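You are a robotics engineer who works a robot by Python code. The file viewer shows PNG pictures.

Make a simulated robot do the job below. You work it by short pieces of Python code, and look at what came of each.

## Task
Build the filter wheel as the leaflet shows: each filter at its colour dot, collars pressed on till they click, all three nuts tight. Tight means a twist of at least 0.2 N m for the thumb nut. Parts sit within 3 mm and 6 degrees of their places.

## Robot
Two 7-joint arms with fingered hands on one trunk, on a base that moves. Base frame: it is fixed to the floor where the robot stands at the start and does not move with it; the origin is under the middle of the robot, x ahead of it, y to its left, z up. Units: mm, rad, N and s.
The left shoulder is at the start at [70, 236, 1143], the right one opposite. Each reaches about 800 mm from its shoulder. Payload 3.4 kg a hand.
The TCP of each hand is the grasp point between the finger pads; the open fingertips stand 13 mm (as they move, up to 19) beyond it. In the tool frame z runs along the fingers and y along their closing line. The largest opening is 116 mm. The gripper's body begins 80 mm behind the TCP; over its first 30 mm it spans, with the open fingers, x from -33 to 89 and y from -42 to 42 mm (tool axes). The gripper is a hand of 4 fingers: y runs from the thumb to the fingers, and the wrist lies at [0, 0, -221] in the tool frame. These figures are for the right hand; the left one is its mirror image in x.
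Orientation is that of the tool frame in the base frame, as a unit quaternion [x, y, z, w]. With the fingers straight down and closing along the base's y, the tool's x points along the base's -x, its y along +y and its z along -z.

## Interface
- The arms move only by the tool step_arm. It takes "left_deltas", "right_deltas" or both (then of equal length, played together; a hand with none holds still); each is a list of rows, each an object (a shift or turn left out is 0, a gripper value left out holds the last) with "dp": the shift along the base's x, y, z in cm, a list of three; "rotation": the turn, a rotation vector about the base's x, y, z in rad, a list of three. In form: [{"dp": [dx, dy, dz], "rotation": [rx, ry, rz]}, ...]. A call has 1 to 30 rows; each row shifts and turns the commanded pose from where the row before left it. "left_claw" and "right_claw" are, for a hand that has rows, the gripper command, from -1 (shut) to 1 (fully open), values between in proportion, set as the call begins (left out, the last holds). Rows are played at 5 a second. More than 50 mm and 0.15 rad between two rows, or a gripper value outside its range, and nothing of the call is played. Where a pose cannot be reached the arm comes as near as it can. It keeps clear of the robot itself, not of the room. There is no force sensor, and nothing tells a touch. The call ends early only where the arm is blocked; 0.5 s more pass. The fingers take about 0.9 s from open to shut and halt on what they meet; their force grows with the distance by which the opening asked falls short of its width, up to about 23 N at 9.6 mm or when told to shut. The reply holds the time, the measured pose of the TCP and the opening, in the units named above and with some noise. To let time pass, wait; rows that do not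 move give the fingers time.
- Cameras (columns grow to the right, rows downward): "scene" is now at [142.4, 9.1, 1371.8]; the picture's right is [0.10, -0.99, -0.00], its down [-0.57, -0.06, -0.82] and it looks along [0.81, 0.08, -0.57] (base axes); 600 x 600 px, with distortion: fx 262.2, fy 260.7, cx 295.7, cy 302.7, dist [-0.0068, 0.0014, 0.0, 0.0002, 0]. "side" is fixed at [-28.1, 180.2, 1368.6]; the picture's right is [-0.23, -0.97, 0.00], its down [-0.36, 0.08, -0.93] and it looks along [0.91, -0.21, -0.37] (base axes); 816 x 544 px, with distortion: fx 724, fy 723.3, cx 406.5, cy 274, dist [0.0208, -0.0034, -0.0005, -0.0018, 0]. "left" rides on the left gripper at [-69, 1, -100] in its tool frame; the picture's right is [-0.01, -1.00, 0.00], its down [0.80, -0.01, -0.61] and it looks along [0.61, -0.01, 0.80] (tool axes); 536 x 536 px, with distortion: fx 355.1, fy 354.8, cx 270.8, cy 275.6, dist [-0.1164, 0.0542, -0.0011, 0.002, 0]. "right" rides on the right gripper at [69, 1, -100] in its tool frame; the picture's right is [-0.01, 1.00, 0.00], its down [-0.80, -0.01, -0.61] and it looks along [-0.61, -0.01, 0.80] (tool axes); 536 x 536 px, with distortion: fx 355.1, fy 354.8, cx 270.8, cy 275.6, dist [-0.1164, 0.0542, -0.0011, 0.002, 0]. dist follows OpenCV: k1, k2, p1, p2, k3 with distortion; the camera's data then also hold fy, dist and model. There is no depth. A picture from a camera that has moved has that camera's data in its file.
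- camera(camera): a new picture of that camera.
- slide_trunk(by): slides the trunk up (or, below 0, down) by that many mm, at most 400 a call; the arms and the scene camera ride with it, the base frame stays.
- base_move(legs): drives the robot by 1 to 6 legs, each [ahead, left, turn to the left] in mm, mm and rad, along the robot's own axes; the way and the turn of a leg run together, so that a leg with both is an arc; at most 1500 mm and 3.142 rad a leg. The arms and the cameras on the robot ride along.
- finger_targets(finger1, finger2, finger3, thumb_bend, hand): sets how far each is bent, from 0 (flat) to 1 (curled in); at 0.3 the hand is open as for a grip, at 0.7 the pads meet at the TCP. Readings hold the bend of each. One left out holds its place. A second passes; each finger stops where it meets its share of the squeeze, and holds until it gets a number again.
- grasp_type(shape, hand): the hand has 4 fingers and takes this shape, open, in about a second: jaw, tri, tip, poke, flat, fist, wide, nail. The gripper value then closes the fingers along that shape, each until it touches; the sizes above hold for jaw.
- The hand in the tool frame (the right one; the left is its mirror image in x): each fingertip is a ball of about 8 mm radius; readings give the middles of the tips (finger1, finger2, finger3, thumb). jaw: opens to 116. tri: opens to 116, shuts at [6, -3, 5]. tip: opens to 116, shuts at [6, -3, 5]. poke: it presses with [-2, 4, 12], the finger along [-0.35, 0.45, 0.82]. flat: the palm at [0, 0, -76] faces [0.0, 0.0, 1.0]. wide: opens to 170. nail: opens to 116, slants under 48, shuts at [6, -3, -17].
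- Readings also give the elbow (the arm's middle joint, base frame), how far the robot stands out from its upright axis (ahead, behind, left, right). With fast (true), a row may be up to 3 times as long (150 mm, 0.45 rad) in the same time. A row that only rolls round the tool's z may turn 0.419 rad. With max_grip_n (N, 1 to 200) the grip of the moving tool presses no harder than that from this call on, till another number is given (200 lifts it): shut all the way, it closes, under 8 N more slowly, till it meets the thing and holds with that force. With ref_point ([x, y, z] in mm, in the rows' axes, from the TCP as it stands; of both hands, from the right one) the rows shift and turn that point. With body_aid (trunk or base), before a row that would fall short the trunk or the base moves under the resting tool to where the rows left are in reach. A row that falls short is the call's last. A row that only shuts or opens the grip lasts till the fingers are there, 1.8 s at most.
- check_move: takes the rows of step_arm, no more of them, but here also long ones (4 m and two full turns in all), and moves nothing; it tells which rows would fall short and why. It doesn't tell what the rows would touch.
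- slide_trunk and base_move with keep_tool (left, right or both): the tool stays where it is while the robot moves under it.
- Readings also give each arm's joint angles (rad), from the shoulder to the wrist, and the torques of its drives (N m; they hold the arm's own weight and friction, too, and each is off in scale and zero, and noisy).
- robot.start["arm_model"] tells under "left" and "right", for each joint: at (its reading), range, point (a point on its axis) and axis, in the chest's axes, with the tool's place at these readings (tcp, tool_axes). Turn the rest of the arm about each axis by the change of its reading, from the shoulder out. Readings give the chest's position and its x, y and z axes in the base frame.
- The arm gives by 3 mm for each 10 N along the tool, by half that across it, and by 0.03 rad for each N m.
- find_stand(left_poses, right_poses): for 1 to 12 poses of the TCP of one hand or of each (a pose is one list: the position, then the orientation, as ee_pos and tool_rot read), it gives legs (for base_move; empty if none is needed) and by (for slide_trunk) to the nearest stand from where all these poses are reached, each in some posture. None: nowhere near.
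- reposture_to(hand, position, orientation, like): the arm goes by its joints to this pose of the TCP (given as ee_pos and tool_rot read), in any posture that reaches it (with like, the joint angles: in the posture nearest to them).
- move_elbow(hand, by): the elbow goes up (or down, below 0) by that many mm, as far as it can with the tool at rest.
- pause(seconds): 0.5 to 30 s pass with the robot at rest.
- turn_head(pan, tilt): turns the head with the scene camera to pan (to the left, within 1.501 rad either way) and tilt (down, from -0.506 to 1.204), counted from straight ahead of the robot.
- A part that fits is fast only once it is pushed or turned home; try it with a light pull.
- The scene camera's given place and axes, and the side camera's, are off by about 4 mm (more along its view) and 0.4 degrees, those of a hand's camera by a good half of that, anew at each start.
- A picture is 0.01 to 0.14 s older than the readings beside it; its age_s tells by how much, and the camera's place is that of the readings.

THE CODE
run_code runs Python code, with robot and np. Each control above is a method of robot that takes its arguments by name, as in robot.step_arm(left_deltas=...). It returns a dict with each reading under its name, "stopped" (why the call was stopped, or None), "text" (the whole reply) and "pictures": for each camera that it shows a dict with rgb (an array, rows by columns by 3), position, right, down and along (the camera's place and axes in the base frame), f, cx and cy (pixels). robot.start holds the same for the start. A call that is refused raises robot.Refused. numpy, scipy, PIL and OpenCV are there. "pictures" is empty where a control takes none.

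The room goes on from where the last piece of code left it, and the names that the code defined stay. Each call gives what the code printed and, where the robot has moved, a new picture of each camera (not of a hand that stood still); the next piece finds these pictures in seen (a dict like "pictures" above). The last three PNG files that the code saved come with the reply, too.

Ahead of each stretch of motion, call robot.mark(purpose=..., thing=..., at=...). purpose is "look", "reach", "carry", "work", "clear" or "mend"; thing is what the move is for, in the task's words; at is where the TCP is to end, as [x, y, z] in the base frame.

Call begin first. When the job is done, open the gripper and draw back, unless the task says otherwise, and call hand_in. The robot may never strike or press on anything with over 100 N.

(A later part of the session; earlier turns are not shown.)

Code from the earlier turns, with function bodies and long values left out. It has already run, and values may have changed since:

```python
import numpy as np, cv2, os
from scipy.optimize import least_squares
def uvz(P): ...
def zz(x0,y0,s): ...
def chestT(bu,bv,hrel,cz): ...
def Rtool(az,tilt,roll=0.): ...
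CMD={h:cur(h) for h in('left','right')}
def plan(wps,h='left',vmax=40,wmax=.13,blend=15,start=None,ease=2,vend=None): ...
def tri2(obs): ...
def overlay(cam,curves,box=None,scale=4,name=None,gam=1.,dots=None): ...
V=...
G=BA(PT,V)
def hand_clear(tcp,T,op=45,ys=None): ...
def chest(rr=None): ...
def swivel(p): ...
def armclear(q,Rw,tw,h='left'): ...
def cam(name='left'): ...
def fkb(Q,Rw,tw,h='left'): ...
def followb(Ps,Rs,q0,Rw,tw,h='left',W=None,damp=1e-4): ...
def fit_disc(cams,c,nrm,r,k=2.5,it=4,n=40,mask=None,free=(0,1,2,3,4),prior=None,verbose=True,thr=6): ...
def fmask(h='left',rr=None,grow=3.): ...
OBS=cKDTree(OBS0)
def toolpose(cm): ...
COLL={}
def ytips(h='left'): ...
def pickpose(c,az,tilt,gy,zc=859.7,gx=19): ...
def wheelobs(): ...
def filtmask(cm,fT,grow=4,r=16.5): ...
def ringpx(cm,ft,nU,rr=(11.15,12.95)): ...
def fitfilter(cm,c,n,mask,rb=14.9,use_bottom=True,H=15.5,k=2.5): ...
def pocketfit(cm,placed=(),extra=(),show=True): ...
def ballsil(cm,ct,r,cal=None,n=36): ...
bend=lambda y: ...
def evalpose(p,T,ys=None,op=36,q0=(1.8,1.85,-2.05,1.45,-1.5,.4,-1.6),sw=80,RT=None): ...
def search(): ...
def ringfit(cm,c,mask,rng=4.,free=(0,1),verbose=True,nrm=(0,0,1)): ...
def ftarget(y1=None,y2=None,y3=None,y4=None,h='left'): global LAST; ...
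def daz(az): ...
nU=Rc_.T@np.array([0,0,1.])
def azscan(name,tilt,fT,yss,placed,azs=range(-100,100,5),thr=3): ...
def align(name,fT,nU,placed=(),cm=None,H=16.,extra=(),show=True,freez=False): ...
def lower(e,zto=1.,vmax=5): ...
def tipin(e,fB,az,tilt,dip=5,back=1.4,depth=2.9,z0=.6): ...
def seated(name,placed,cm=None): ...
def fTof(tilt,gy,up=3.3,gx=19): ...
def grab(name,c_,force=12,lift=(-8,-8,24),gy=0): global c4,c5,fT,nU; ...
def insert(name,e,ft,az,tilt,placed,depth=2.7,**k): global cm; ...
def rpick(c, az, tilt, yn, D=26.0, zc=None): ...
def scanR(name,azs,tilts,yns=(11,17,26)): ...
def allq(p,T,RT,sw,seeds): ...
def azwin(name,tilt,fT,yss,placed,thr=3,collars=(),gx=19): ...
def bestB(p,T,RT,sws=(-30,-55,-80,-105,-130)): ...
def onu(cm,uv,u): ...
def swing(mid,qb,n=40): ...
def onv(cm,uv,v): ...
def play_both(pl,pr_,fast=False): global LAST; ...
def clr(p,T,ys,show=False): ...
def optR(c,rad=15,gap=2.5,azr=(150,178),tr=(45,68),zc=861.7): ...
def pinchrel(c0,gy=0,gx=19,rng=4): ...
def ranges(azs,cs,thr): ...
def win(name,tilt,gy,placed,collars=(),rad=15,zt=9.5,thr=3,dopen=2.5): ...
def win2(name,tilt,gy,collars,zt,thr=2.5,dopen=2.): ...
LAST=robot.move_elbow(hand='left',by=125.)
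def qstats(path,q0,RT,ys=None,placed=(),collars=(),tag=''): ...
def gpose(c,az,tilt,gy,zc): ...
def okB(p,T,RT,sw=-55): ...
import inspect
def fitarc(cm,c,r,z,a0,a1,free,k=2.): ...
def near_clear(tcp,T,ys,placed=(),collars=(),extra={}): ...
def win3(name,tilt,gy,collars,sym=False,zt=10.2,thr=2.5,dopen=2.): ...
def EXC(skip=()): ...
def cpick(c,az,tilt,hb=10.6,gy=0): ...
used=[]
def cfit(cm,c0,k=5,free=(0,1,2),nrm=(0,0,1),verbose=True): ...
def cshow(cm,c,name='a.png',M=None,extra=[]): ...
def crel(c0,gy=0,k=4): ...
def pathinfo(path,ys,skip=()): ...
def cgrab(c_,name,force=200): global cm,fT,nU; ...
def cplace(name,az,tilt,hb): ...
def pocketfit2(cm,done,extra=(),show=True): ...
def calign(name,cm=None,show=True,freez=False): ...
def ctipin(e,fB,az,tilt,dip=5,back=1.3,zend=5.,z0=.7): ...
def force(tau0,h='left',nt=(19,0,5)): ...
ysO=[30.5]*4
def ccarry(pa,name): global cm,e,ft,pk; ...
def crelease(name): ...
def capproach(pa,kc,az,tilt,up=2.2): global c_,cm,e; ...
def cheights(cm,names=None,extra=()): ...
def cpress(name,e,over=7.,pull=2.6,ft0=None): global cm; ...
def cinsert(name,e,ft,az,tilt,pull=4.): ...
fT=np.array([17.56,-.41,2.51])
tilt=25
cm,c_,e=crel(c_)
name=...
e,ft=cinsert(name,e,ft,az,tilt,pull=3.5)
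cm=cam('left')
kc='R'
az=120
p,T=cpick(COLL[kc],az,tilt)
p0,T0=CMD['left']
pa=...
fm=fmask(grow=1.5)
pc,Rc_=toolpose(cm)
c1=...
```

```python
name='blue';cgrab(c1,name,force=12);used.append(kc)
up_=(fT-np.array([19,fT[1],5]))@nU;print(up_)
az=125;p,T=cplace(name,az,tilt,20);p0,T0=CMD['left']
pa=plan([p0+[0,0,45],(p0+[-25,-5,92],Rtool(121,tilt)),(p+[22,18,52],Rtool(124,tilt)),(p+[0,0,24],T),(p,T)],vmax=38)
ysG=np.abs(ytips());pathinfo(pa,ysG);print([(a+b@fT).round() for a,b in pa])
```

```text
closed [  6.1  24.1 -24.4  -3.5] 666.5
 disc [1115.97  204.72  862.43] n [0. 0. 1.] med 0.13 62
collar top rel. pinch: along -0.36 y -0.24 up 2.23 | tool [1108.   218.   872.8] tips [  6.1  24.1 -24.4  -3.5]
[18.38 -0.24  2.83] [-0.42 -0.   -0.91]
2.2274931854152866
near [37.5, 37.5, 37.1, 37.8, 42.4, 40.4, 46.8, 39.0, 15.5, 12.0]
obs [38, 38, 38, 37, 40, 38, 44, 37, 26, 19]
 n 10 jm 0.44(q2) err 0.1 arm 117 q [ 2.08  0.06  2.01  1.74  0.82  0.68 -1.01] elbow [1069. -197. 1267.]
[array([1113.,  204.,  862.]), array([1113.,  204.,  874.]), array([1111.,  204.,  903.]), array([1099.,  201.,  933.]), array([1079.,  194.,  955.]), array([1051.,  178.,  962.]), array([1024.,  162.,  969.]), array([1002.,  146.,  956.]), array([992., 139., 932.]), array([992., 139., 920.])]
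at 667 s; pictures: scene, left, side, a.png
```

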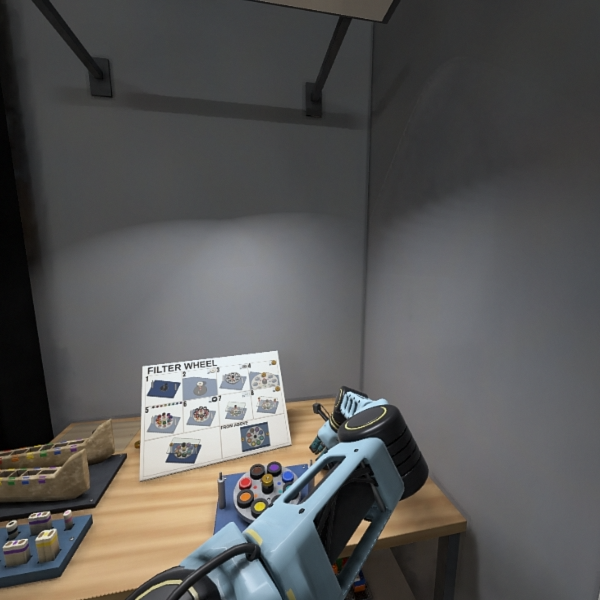

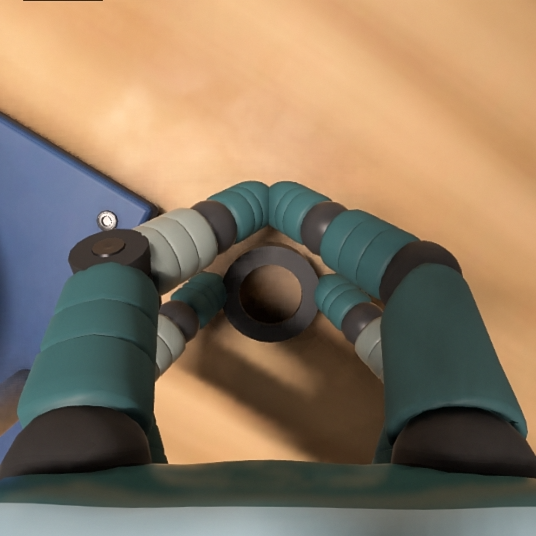

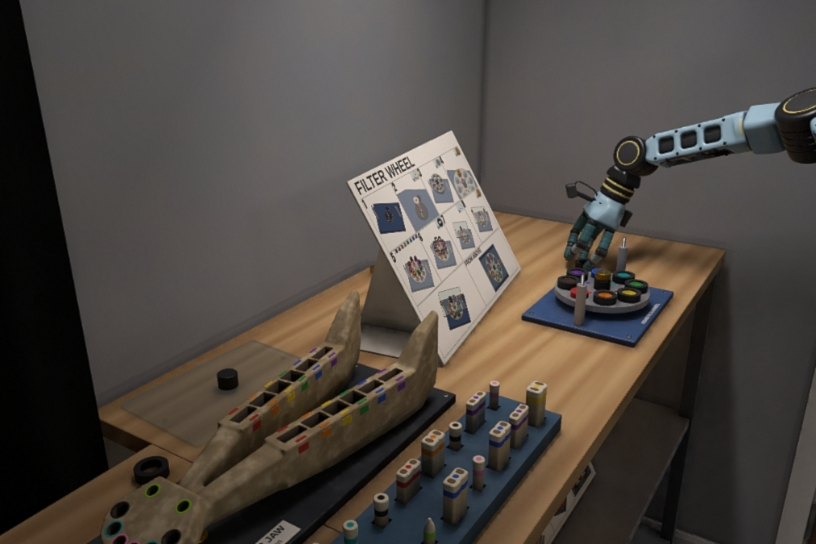

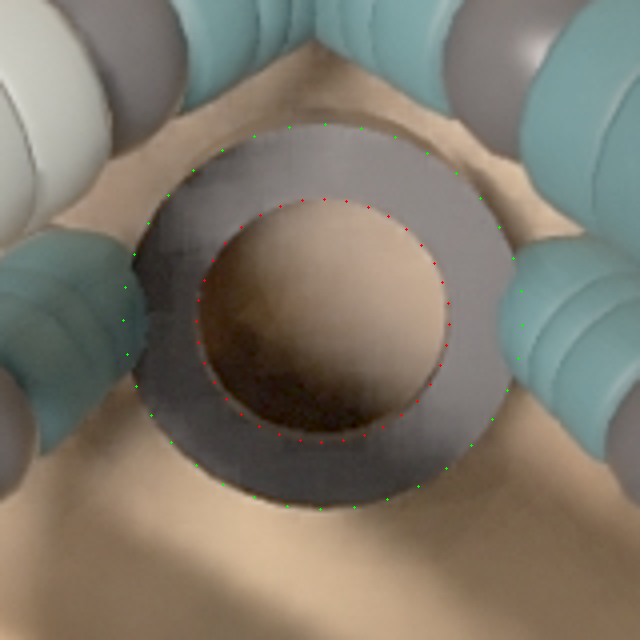

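```python
ccarry(pa,name)
```

```text
t=671.0 tcp [982.3 151.3 931.5] err [-0.8  0.3  1.7] [ 2. -2. -3.] open 9.4 q [ 2.1   0.06  2.02  1.75  0.81  0.66 -1.  ] elb [1070. -199. 1269.] cz 1143.9
 wheel [939.25 117.66 888.16 -90.01   0.     0.  ] med 0.13 n 71
top in tool [18.35 -0.26  2.84] [18.48 -0.26  2.99] px [270.31 295.27] axis [ 0.   -0.01  1.  ] bottom rel. wheel [ 1.43 -0.79 20.38] tool [983.4 150.7 931.7] cmd [983.1 151.1 929.8]
t=673.7 tcp [983.2 149.8 923.4] err [ 1.2 -1.9  2.7] [ 2. -2. -3.] open 9.4 q [ 2.08  0.07  2.04  1.75  0.82  0.64 -1.  ] elb [1065. -193. 1264.] cz 1143.9
 wheel [938.97 116.36 887.21 -89.84   0.     0.  ] med 0.13 n 64
top in tool [18.35 -0.28  2.85] [18.46 -0.29  2.98] px [270.37 295.25] axis [ 0. -0.  1.] bottom rel. wheel [ 1.25 -0.98 11.8 ] tool [982.9 149.4 922.1] cmd [982.  151.7 920.7]
at 674 s; pictures: scene, left, side, a.png
```

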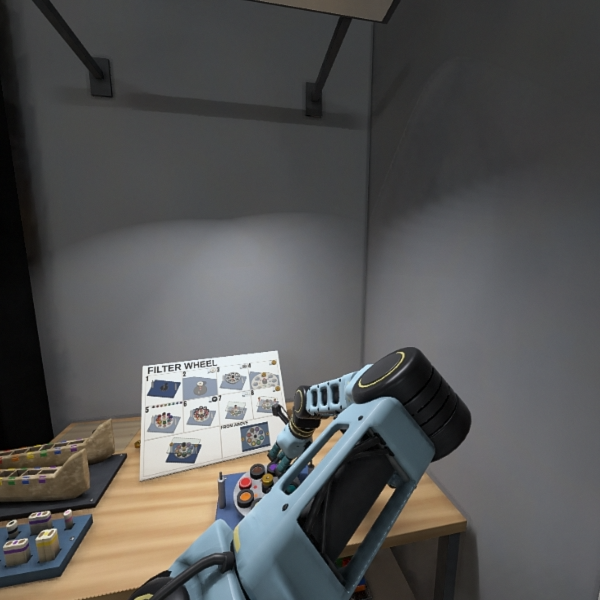

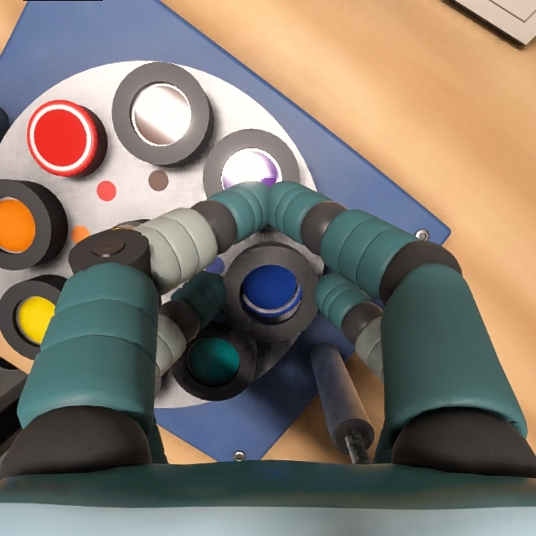

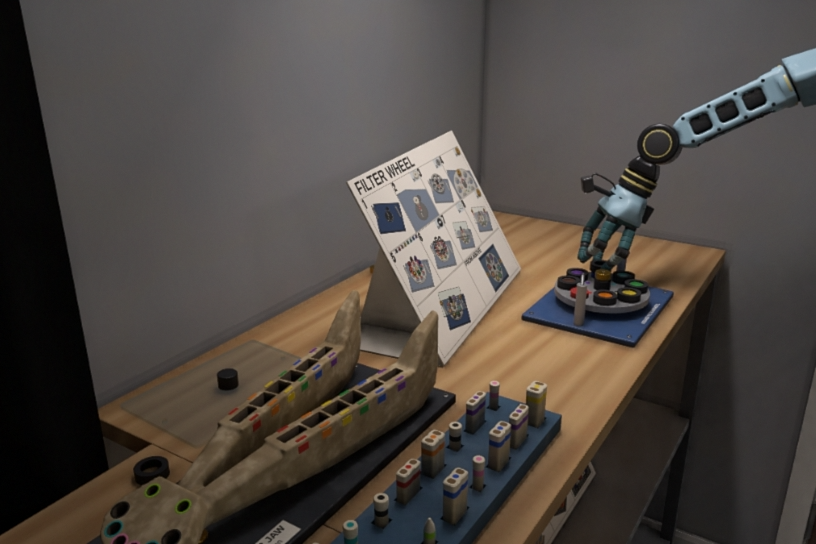

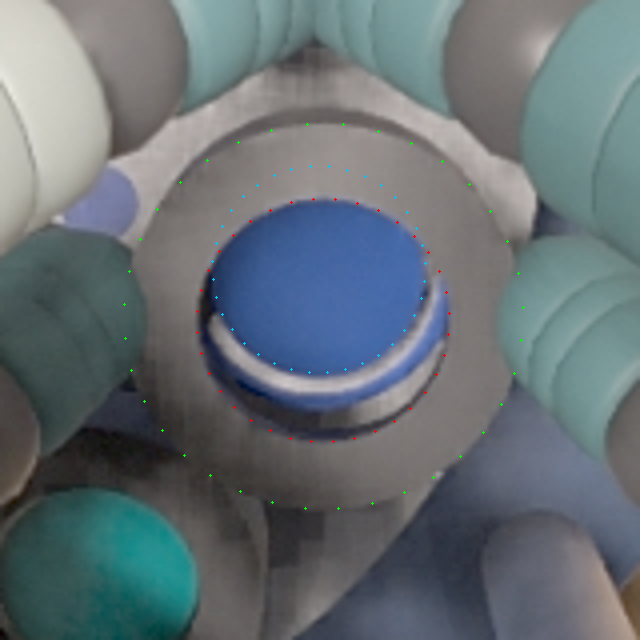

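```python
e,ft=cinsert(name,e*[.55,.55,1],ft,az,tilt,pull=3.5)
```

```text
t=678.5 tcp [982.8 152.4 914.2] err [1.5 0.2 0.3] [ 1. -3. -6.] open 9.4 q [ 2.08  0.09  2.05  1.74  0.82  0.63 -1.01] elb [1071. -192. 1262.] cz 1143.9
 wheel [940.74 117.93 887.36 -89.9    0.     0.  ] med 0.13 n 69
top in tool [18.16 -0.21  2.6 ] [18.16 -0.21  2.6 ] px [270.19 295.31] axis [-0.   -0.01  1.  ] bottom rel. wheel [0.15 0.25 5.28] tool [983.7 152.1 915.5] cmd [981.3 152.2 913.9]
[-1.96  1.24  0.07] [  6.1  24.1 -24.4  -3.5]
pressed: e [ 0.12 -0.16 -0.15] ft [18.02 -0.62  2.19] slip 0.43 [  1.3  -1.6 -15.7] [  6.1  23.3 -24.4  -3.5]
pulled: e [ 0.08 -0.26  0.14] ft [18.94 -0.09  3.74] [-0.6 -0.3  4.3] [  6.1  23.8 -24.4  -3.5]
at 683 s; pictures: scene, left, side, a.png
```

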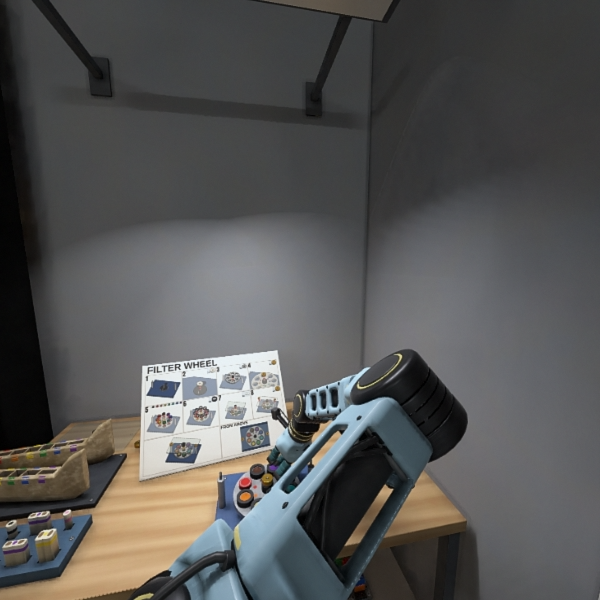

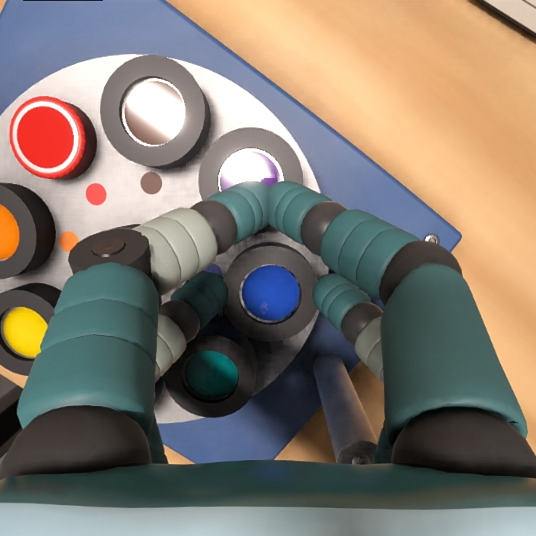

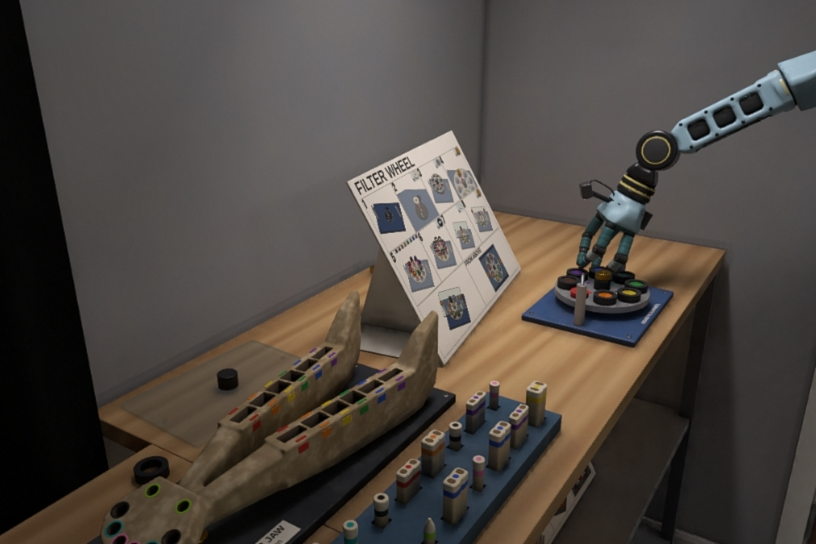

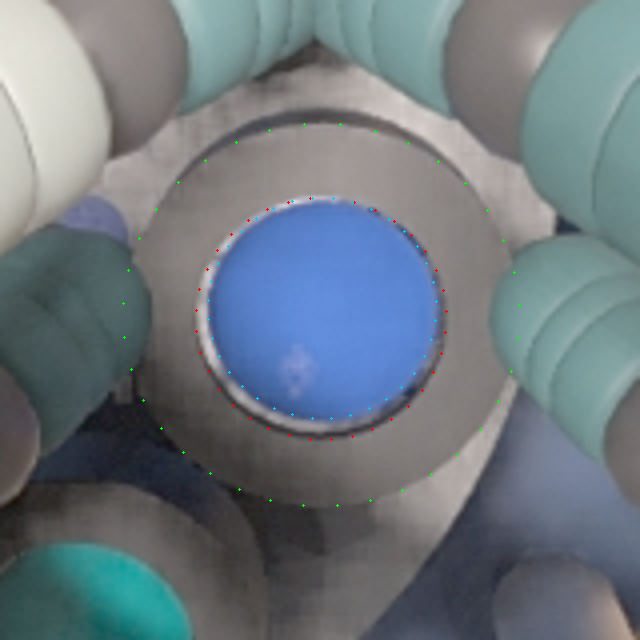

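```python
crelease(name);cm=cam('left');cheights(cm);V['blue_done']=cm
print(LAST['robot x, y, heading'],LAST['chest position'],LAST['left_joint angles'],LAST['right_joint angles'])
```

```text
open 0 [ 29.1  29.6 -30.1 -30.4] 684.3
 wheel [939.76 116.59 887.72 -90.04   0.     0.  ] med 0.13 n 72
{'teal': array([ 0.02, -0.35, -0.16]), 'brown': array([-0.15,  0.05, -0.21]), 'green': array([-0.43,  2.32,  3.64]), 'purple': array([ 0.02,  0.04, -0.53]), 'yellow': None, 'blue': array([ 0.04, -0.09,  0.05])}
[465.0, -791.0, -0.555] [467.5, -792.3, 1143.1] [2.072, 0.091, 2.054, 1.744, 0.826, 0.625, -1.011] [0.398, 1.983, 0.361, 2.452, -0.721, 1.707, 2.506]
at 684 s; pictures: scene, left, side
```

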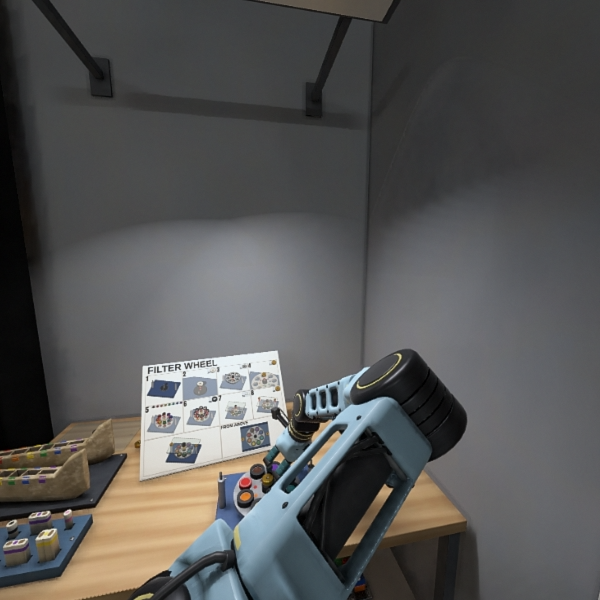

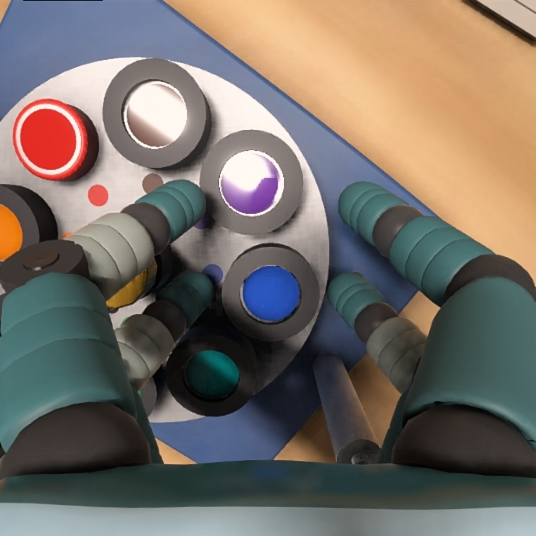

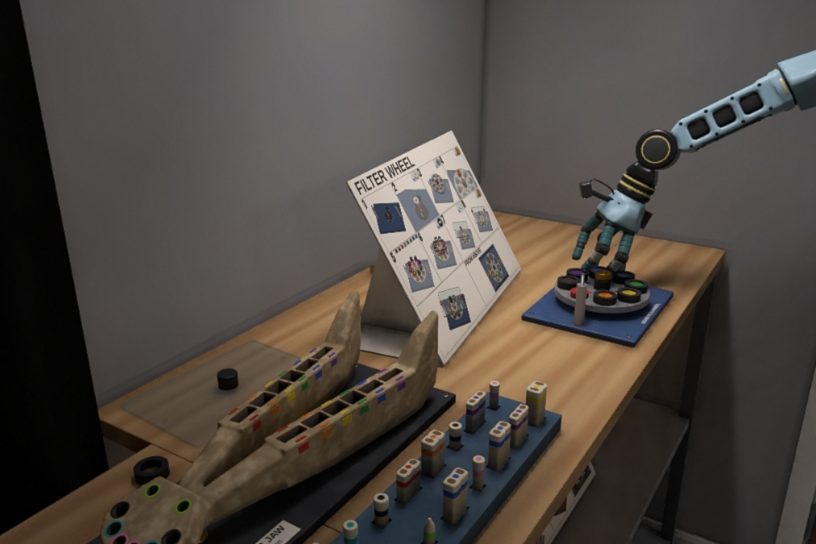

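```python
for k,f in (('cov1','a.png'),('cov2','b.png'),('r1','c.png')):
    cm_=V[k];print(k,cm_.rgb.shape,cm_.pose()[1].round())
    overlay(cm_,[],(0,0,cm_.rgb.shape[1],cm_.rgb.shape[0]),2,f,gam=.75)
print([k for k in LAST.keys()]);print(LAST.get('robot stands out'))
```

```text
cov1 (536, 536, 3) [ 583.  510. 1184.]
cov2 (536, 536, 3) [ 622.  428. 1316.]
r1 (536, 536, 3) [1065.  432. 1316.]
['stopped', 'text', 'clock', 'left_ee_pos', 'left_tool_rot', 'left_opening', 'left_shape', 'left_bend', 'left_fingertips', 'left_joint angles', 'left_joint torques', 'left_elbow', 'right_ee_pos', 'right_tool_rot', 'right_opening', 'right_shape', 'right_bend', 'right_fingertips', 'right_joint angles', 'right_joint torques', 'right_elbow', "left joints allow a turn about the tool's z of", 'trunk travel left (down, up)', 'robot x, y, heading', 'stands out', 'chest position', 'chest axes', 'head pan, tilt', 'pictures']
None
at 684 s; pictures: a.png, b.png, c.png
```

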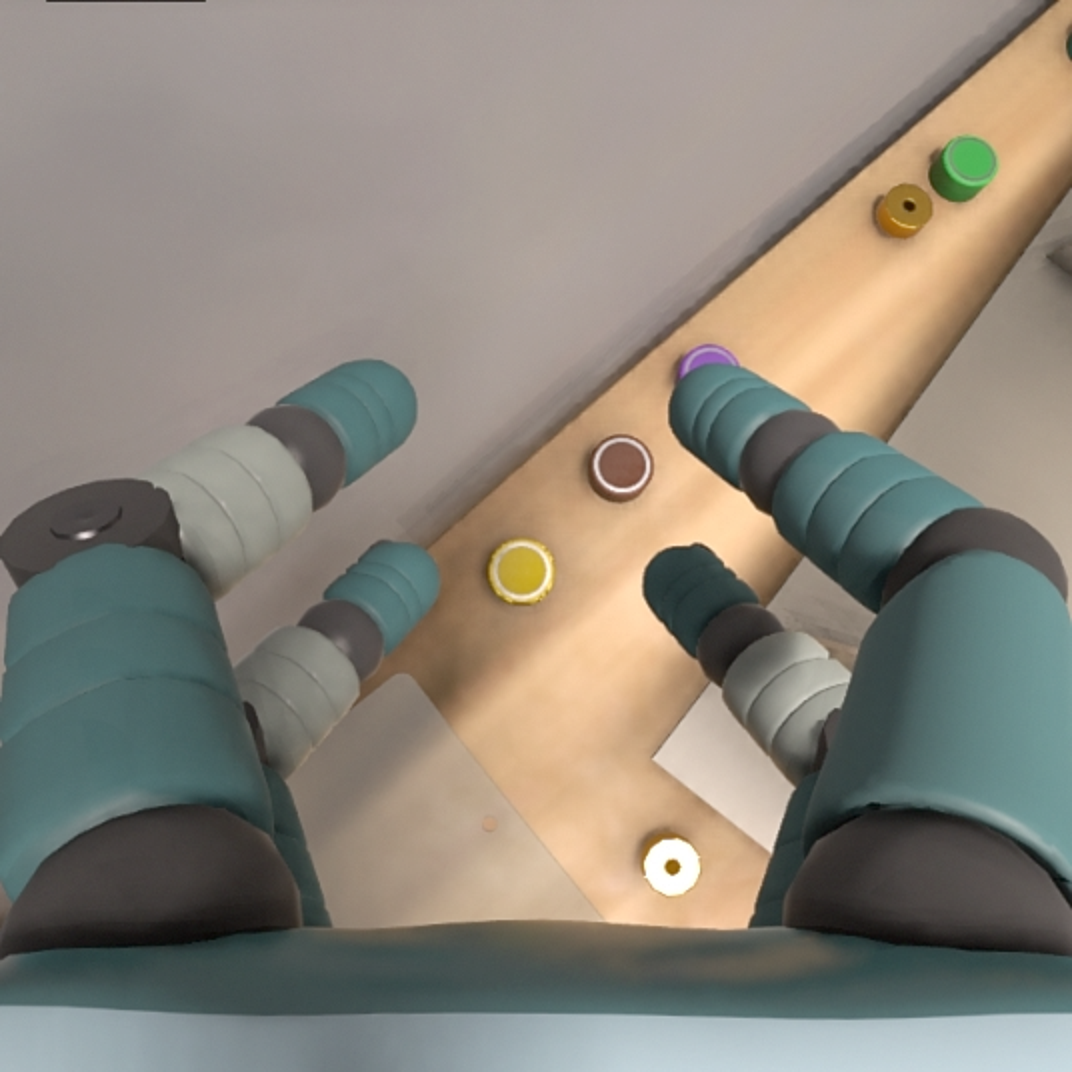

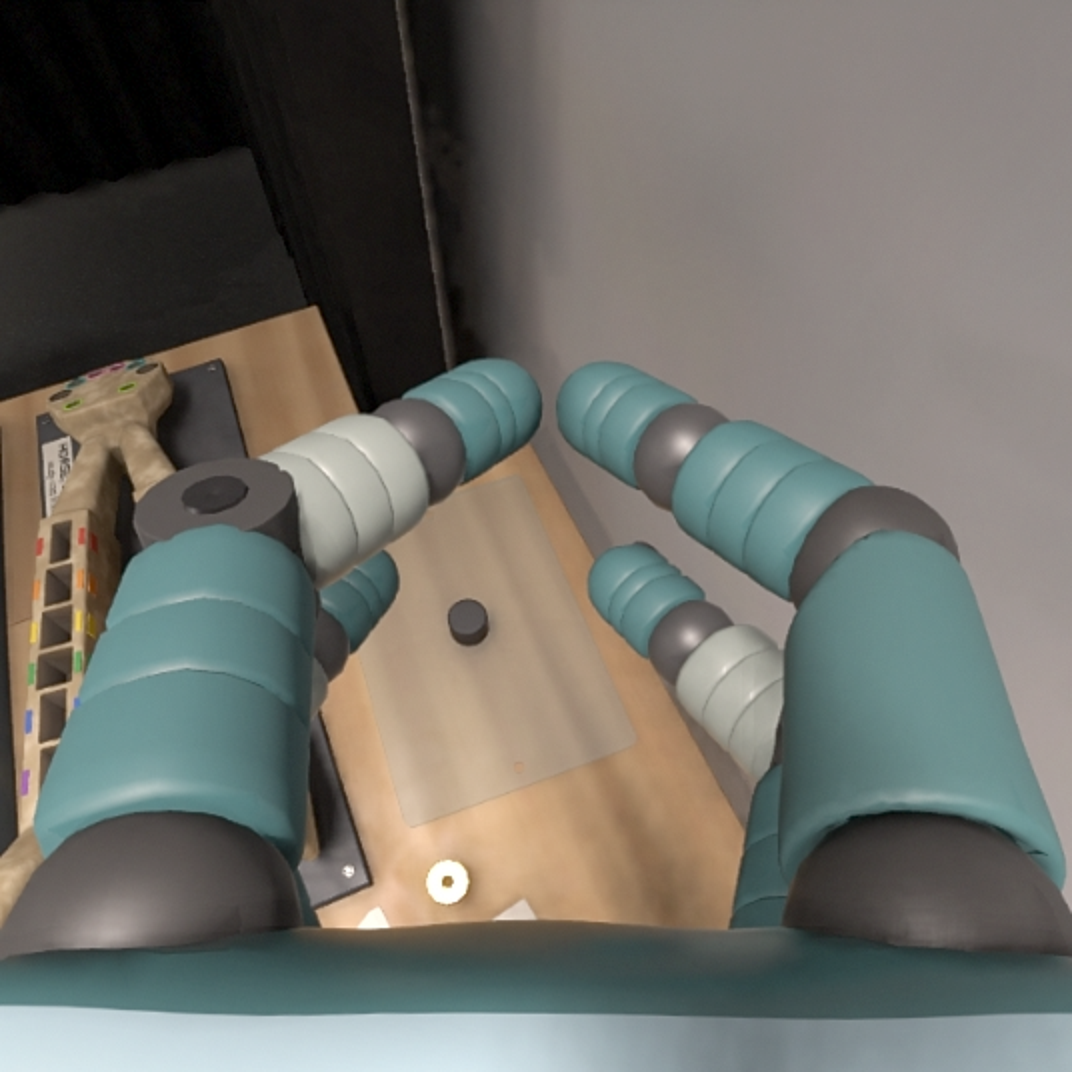

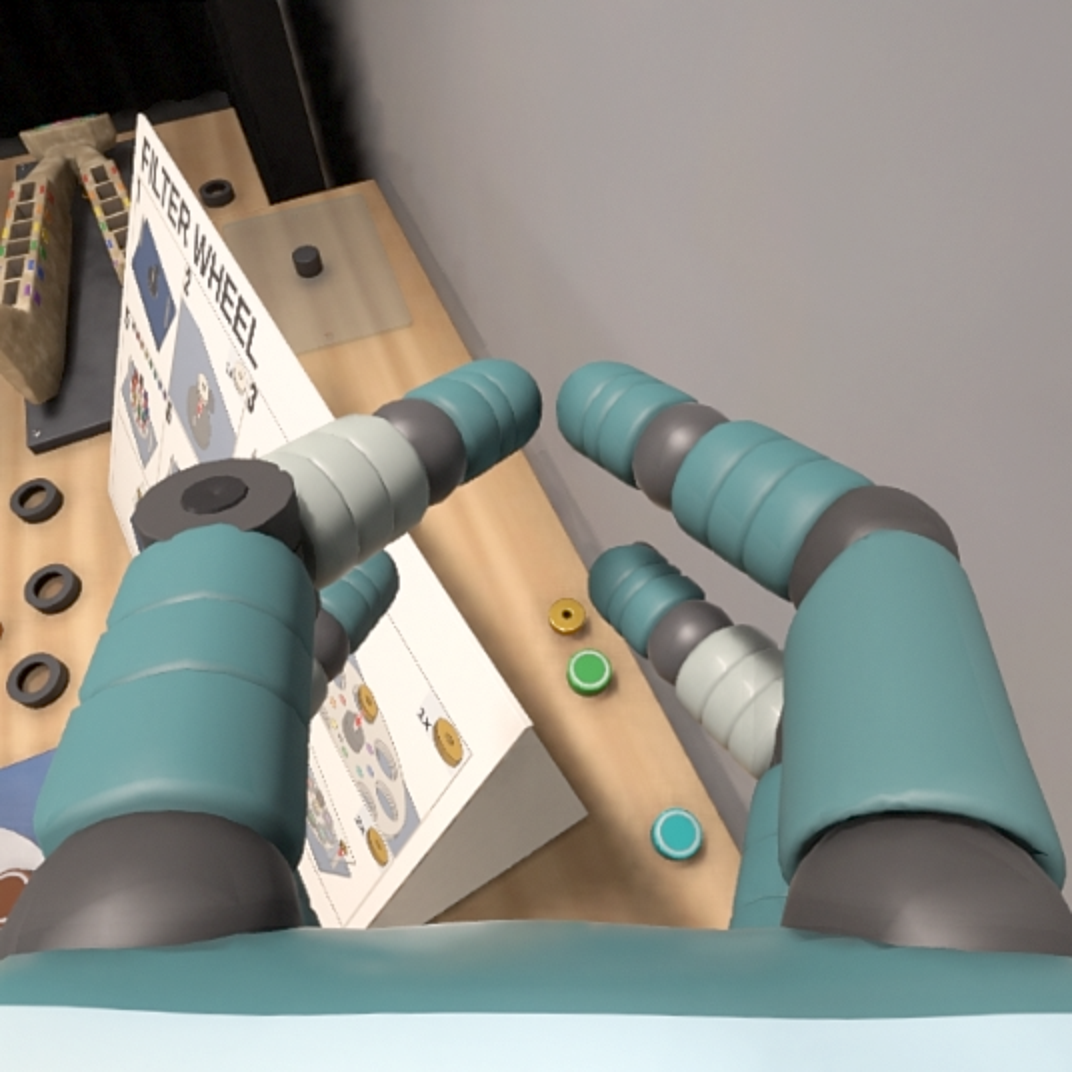

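```python
print(LAST['stands out'],LAST['trunk travel left (down, up)'])
def onz(cm,px,z):
    s=least_squares(lambda x:cm.proj(np.r_[x,z])[0]-np.array(px,float),cm.pose()[1][:2]+1);return np.r_[s.x,z].round(1)
h2=lambda a,b:((a+.5)/2-.5,(b+.5)/2-.5)
for k,pts in (('cov2',[(636,744),(412,828),(522,474),(519,768)]),('cov1',[(407,668),(489,824)]),('r1',[(361,193),(411,327),(329,336)])):
    print(k,[onz(V[k],h2(*p_),852.2) for p_ in pts])
for z in (868,872,876,880): print(z,onz(V['cov2'],h2(467,616),z),onz(V['r1'],h2(307,254),z))
print(onz(V['r1'],h2(216,187),861.9))
overlay(V['cov2'],[],(180,230,330,430),5,'a.png',gam=1.2)
overlay(V['r1'],[],(90,70,220,190),7,'b.png',gam=1.)
```

```text
[401.0, 263.0, 681.0, 557.0] [-651.0, 289.0]
cov2 [array([532.4, 540.7, 852.2]), array([521.6, 387.2, 852.2]), array([298. , 562.5, 852.2]), array([514.5, 464. , 852.2])]
cov1 [array([533. , 541.9, 852.2]), array([512.3, 464. , 852.2])]
r1 [array([297.3, 560.7, 852.2]), array([537. , 540.3, 852.2]), array([514.7, 465.2, 852.2])]
868 [406.2 472.7 868. ] [404.2 475.3 868. ]
872 [408.1 472.3 872. ] [410.1 474.9 872. ]
876 [410.  471.9 876. ] [416.  474.5 876. ]
880 [412.  471.5 880. ] [421.9 474.1 880. ]
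[224.1 410.3 861.9]
at 684 s; pictures: a.png, b.png
```

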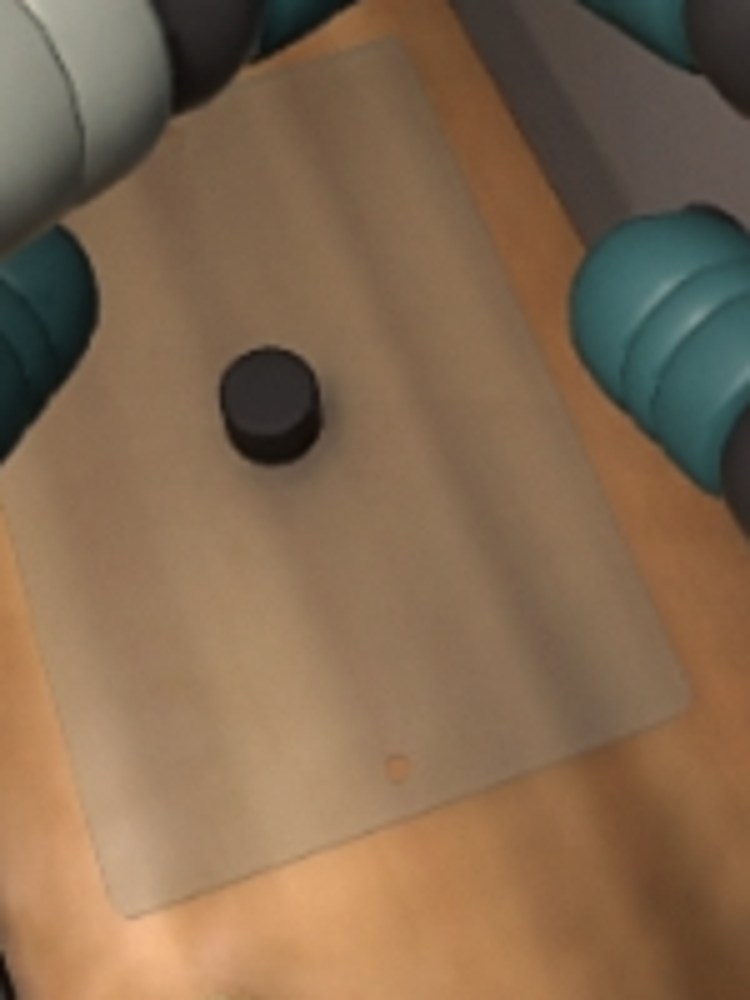

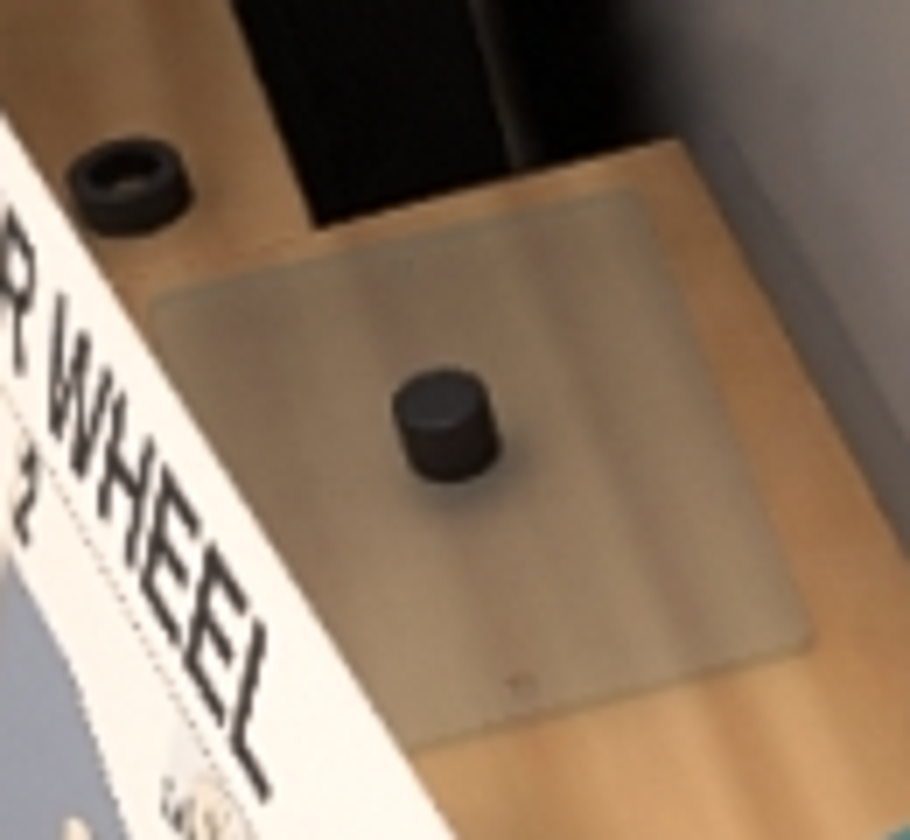

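```python
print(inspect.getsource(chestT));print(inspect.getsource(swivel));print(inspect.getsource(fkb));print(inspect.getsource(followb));print(uvz([0,0,0]))
q=np.array(LAST['left_joint angles']);print('swivel now',swivel(armclear(q,*chest())[1]))
COLL['L']=np.array([225.,410.,861.9]);KN=np.array([408.5,473.,872.]);B3=np.array([562.,396.,864.5])
for az in range(0,360,20):
    p,T=cpick(COLL['L'],az,25);a=hand_clear(p,T,ys=ysO)
    p,T=pickpose(KN,az,25,0,zc=865);b=hand_clear(p,T,ys=[28]*4)
    r=[]
    for tl in (20,30,40):
        p,T=pickpose(B3,az,tl,0,zc=860);r.append(round(hand_clear(p,T,ys=[25]*4)['obs']))
    print(az,'L',round(a['obs']),round(a['wall']),'knob',round(b['obs']),round(b['wall']),'brass3',r)
```

```text
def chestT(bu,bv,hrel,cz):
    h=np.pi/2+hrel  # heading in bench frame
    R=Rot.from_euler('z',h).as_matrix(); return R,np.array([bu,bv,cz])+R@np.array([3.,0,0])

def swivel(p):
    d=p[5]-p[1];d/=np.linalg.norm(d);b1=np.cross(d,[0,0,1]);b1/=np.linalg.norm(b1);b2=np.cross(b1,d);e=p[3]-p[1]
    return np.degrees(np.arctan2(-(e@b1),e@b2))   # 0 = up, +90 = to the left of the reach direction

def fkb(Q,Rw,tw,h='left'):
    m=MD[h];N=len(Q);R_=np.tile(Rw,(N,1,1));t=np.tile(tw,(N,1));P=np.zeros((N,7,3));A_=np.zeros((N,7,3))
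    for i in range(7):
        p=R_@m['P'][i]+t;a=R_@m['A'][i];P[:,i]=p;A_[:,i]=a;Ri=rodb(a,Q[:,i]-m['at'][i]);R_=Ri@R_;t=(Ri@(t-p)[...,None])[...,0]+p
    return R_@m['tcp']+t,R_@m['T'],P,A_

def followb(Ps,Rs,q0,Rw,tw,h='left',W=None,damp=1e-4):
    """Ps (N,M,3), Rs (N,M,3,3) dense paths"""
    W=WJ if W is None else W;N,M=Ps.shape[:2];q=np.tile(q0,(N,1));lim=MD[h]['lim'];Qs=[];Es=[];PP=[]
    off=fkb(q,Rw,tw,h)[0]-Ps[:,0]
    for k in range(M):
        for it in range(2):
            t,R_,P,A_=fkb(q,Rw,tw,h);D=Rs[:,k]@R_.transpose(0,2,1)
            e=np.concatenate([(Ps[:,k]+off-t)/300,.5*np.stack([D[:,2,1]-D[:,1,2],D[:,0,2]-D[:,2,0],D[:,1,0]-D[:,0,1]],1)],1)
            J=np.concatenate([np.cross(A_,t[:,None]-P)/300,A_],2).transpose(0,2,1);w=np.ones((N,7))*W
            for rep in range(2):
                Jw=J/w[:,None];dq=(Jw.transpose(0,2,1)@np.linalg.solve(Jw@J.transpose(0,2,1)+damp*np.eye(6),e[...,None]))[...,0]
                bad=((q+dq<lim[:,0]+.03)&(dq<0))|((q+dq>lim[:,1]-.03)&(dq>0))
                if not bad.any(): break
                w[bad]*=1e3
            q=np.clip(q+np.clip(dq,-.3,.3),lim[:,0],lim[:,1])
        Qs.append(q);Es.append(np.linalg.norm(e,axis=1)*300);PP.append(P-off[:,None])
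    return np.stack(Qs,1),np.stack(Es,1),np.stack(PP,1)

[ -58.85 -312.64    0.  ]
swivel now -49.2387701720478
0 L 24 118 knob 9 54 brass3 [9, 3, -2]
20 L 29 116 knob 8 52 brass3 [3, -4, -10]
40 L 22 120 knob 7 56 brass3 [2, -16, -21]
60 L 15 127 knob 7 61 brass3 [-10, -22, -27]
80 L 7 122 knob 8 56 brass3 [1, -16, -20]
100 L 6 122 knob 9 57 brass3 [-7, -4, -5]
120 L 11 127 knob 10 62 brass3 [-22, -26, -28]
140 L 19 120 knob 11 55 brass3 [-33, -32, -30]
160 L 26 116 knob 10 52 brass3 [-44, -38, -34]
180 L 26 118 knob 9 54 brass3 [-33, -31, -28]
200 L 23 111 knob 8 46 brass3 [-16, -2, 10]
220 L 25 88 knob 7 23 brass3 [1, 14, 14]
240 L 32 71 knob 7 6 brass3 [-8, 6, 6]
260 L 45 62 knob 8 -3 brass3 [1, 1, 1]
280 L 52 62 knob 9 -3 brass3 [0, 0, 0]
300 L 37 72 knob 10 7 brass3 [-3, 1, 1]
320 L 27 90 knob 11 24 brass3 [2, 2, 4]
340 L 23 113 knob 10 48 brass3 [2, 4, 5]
at 684 s; pictures: none, as the robot has not moved
```

```python
D=OBS.data;print(D.shape,D.min(0),D.max(0))
from PIL import Image,ImageDraw
im=Image.new('RGB',(1300,800),'white');dr=ImageDraw.Draw(im)
for p_ in D[np.argsort(D[:,2])]:
    t=np.clip((p_[2]-849)/270,0,1);x,y=p_[0]+50,700-p_[1];dr.rectangle([x-1,y-1,x+1,y+1],fill=(int(255*t),int(200*(1-abs(2*t-1))),int(255*(1-t))))
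for p_,r in ((COLL['L'],19),(KN,14),(B3,12),(G['brass2'],12)):
    x,y=p_[0]+50,700-p_[1];dr.ellipse([x-r,y-r,x+r,y+r],outline='black')
for u in range(0,1200,100): dr.text((u+50,785),str(u),fill='black');dr.line([u+50,775,u+50,783],fill='black')
for v in range(0,700,100): dr.text((2,700-v),str(v),fill='black');dr.line([30,700-v,40,700-v],fill='black')
im.save('a.png')
cs=cam('side');overlay(cs,[D[(D[:,0]<700)][::9]],(0,120,620,544),2,'b.png',gam=.6)
```

```text
(13040, 3) [ 20.  55. 852.] [1051.7   494.55 1113.8 ]
at 684 s; pictures: a.png, b.png
```

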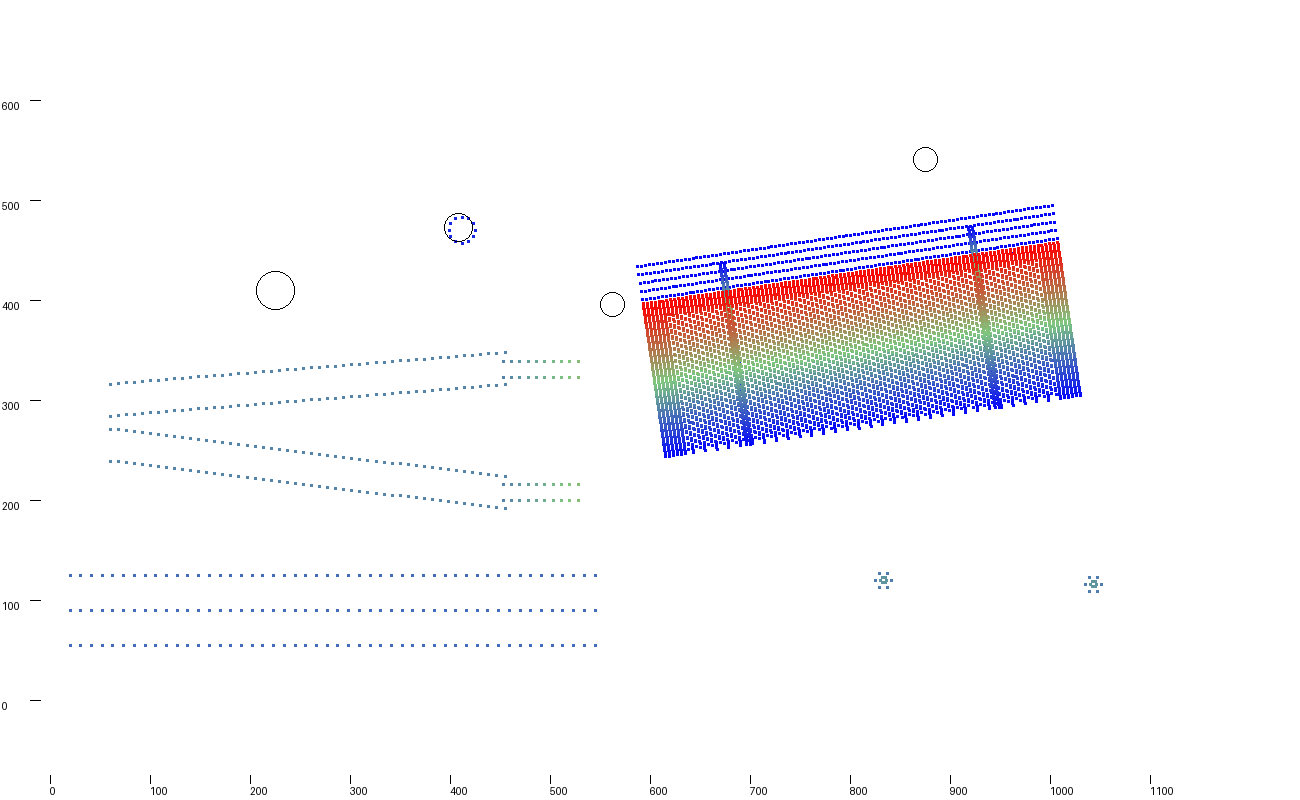

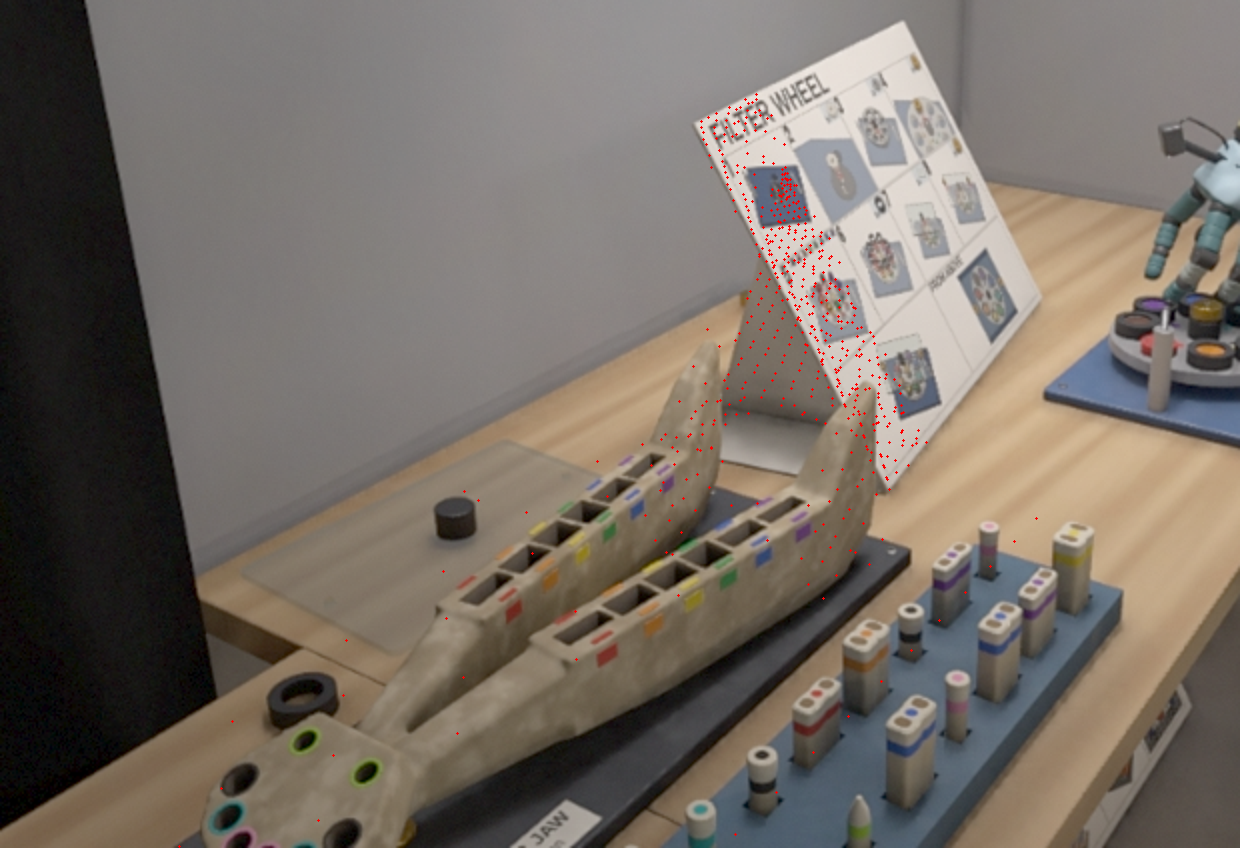

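```python
f=zz(0,120,2)
print(tri2([(cs,f(582,628)),(V['cov2'],h2(62,541))]))
print(tri2([(cs,f(706,556)),(V['cov2'],h2(53,666))]))
overlay(V['r1'],[],(0,40,130,230),6,'a.png',gam=.8)
overlay(V['sc_l'],[],(0,0,600,600),2,'b.png',gam=.6);print(V['sc_l'].pose()[1])
for z in (900,910,920,930): print(z,onz(cs,f(440,606),z),onz(cs,f(490,588),z),onz(cs,f(648,462),z),onz(cs,f(582,628),z))
```

```text
(array([275.56, 239.07, 932.83]), [array([-0.1, -0. ]), array([-0.1,  0.1])])
(array([366.65, 225.34, 933.33]), [array([-0.4,  0. ]), array([-0.3,  0.3])])
[ 514.85 -152.96 1415.61]
900 [285.9 356.8 900. ] [315.  345.6 900. ] [489.4 364.5 900. ] [311.8 272.4 900. ]
910 [275.5 344.8 910. ] [303.9 333.8 910. ] [474.6 352.4 910. ] [300.7 262.2 910. ]
920 [265.  332.9 920. ] [292.8 322.1 920. ] [459.9 340.2 920. ] [289.7 252.  920. ]
930 [254.6 320.9 930. ] [281.8 310.4 930. ] [445.1 328.1 930. ] [278.7 241.8 930. ]
at 684 s; pictures: a.png, b.png
```

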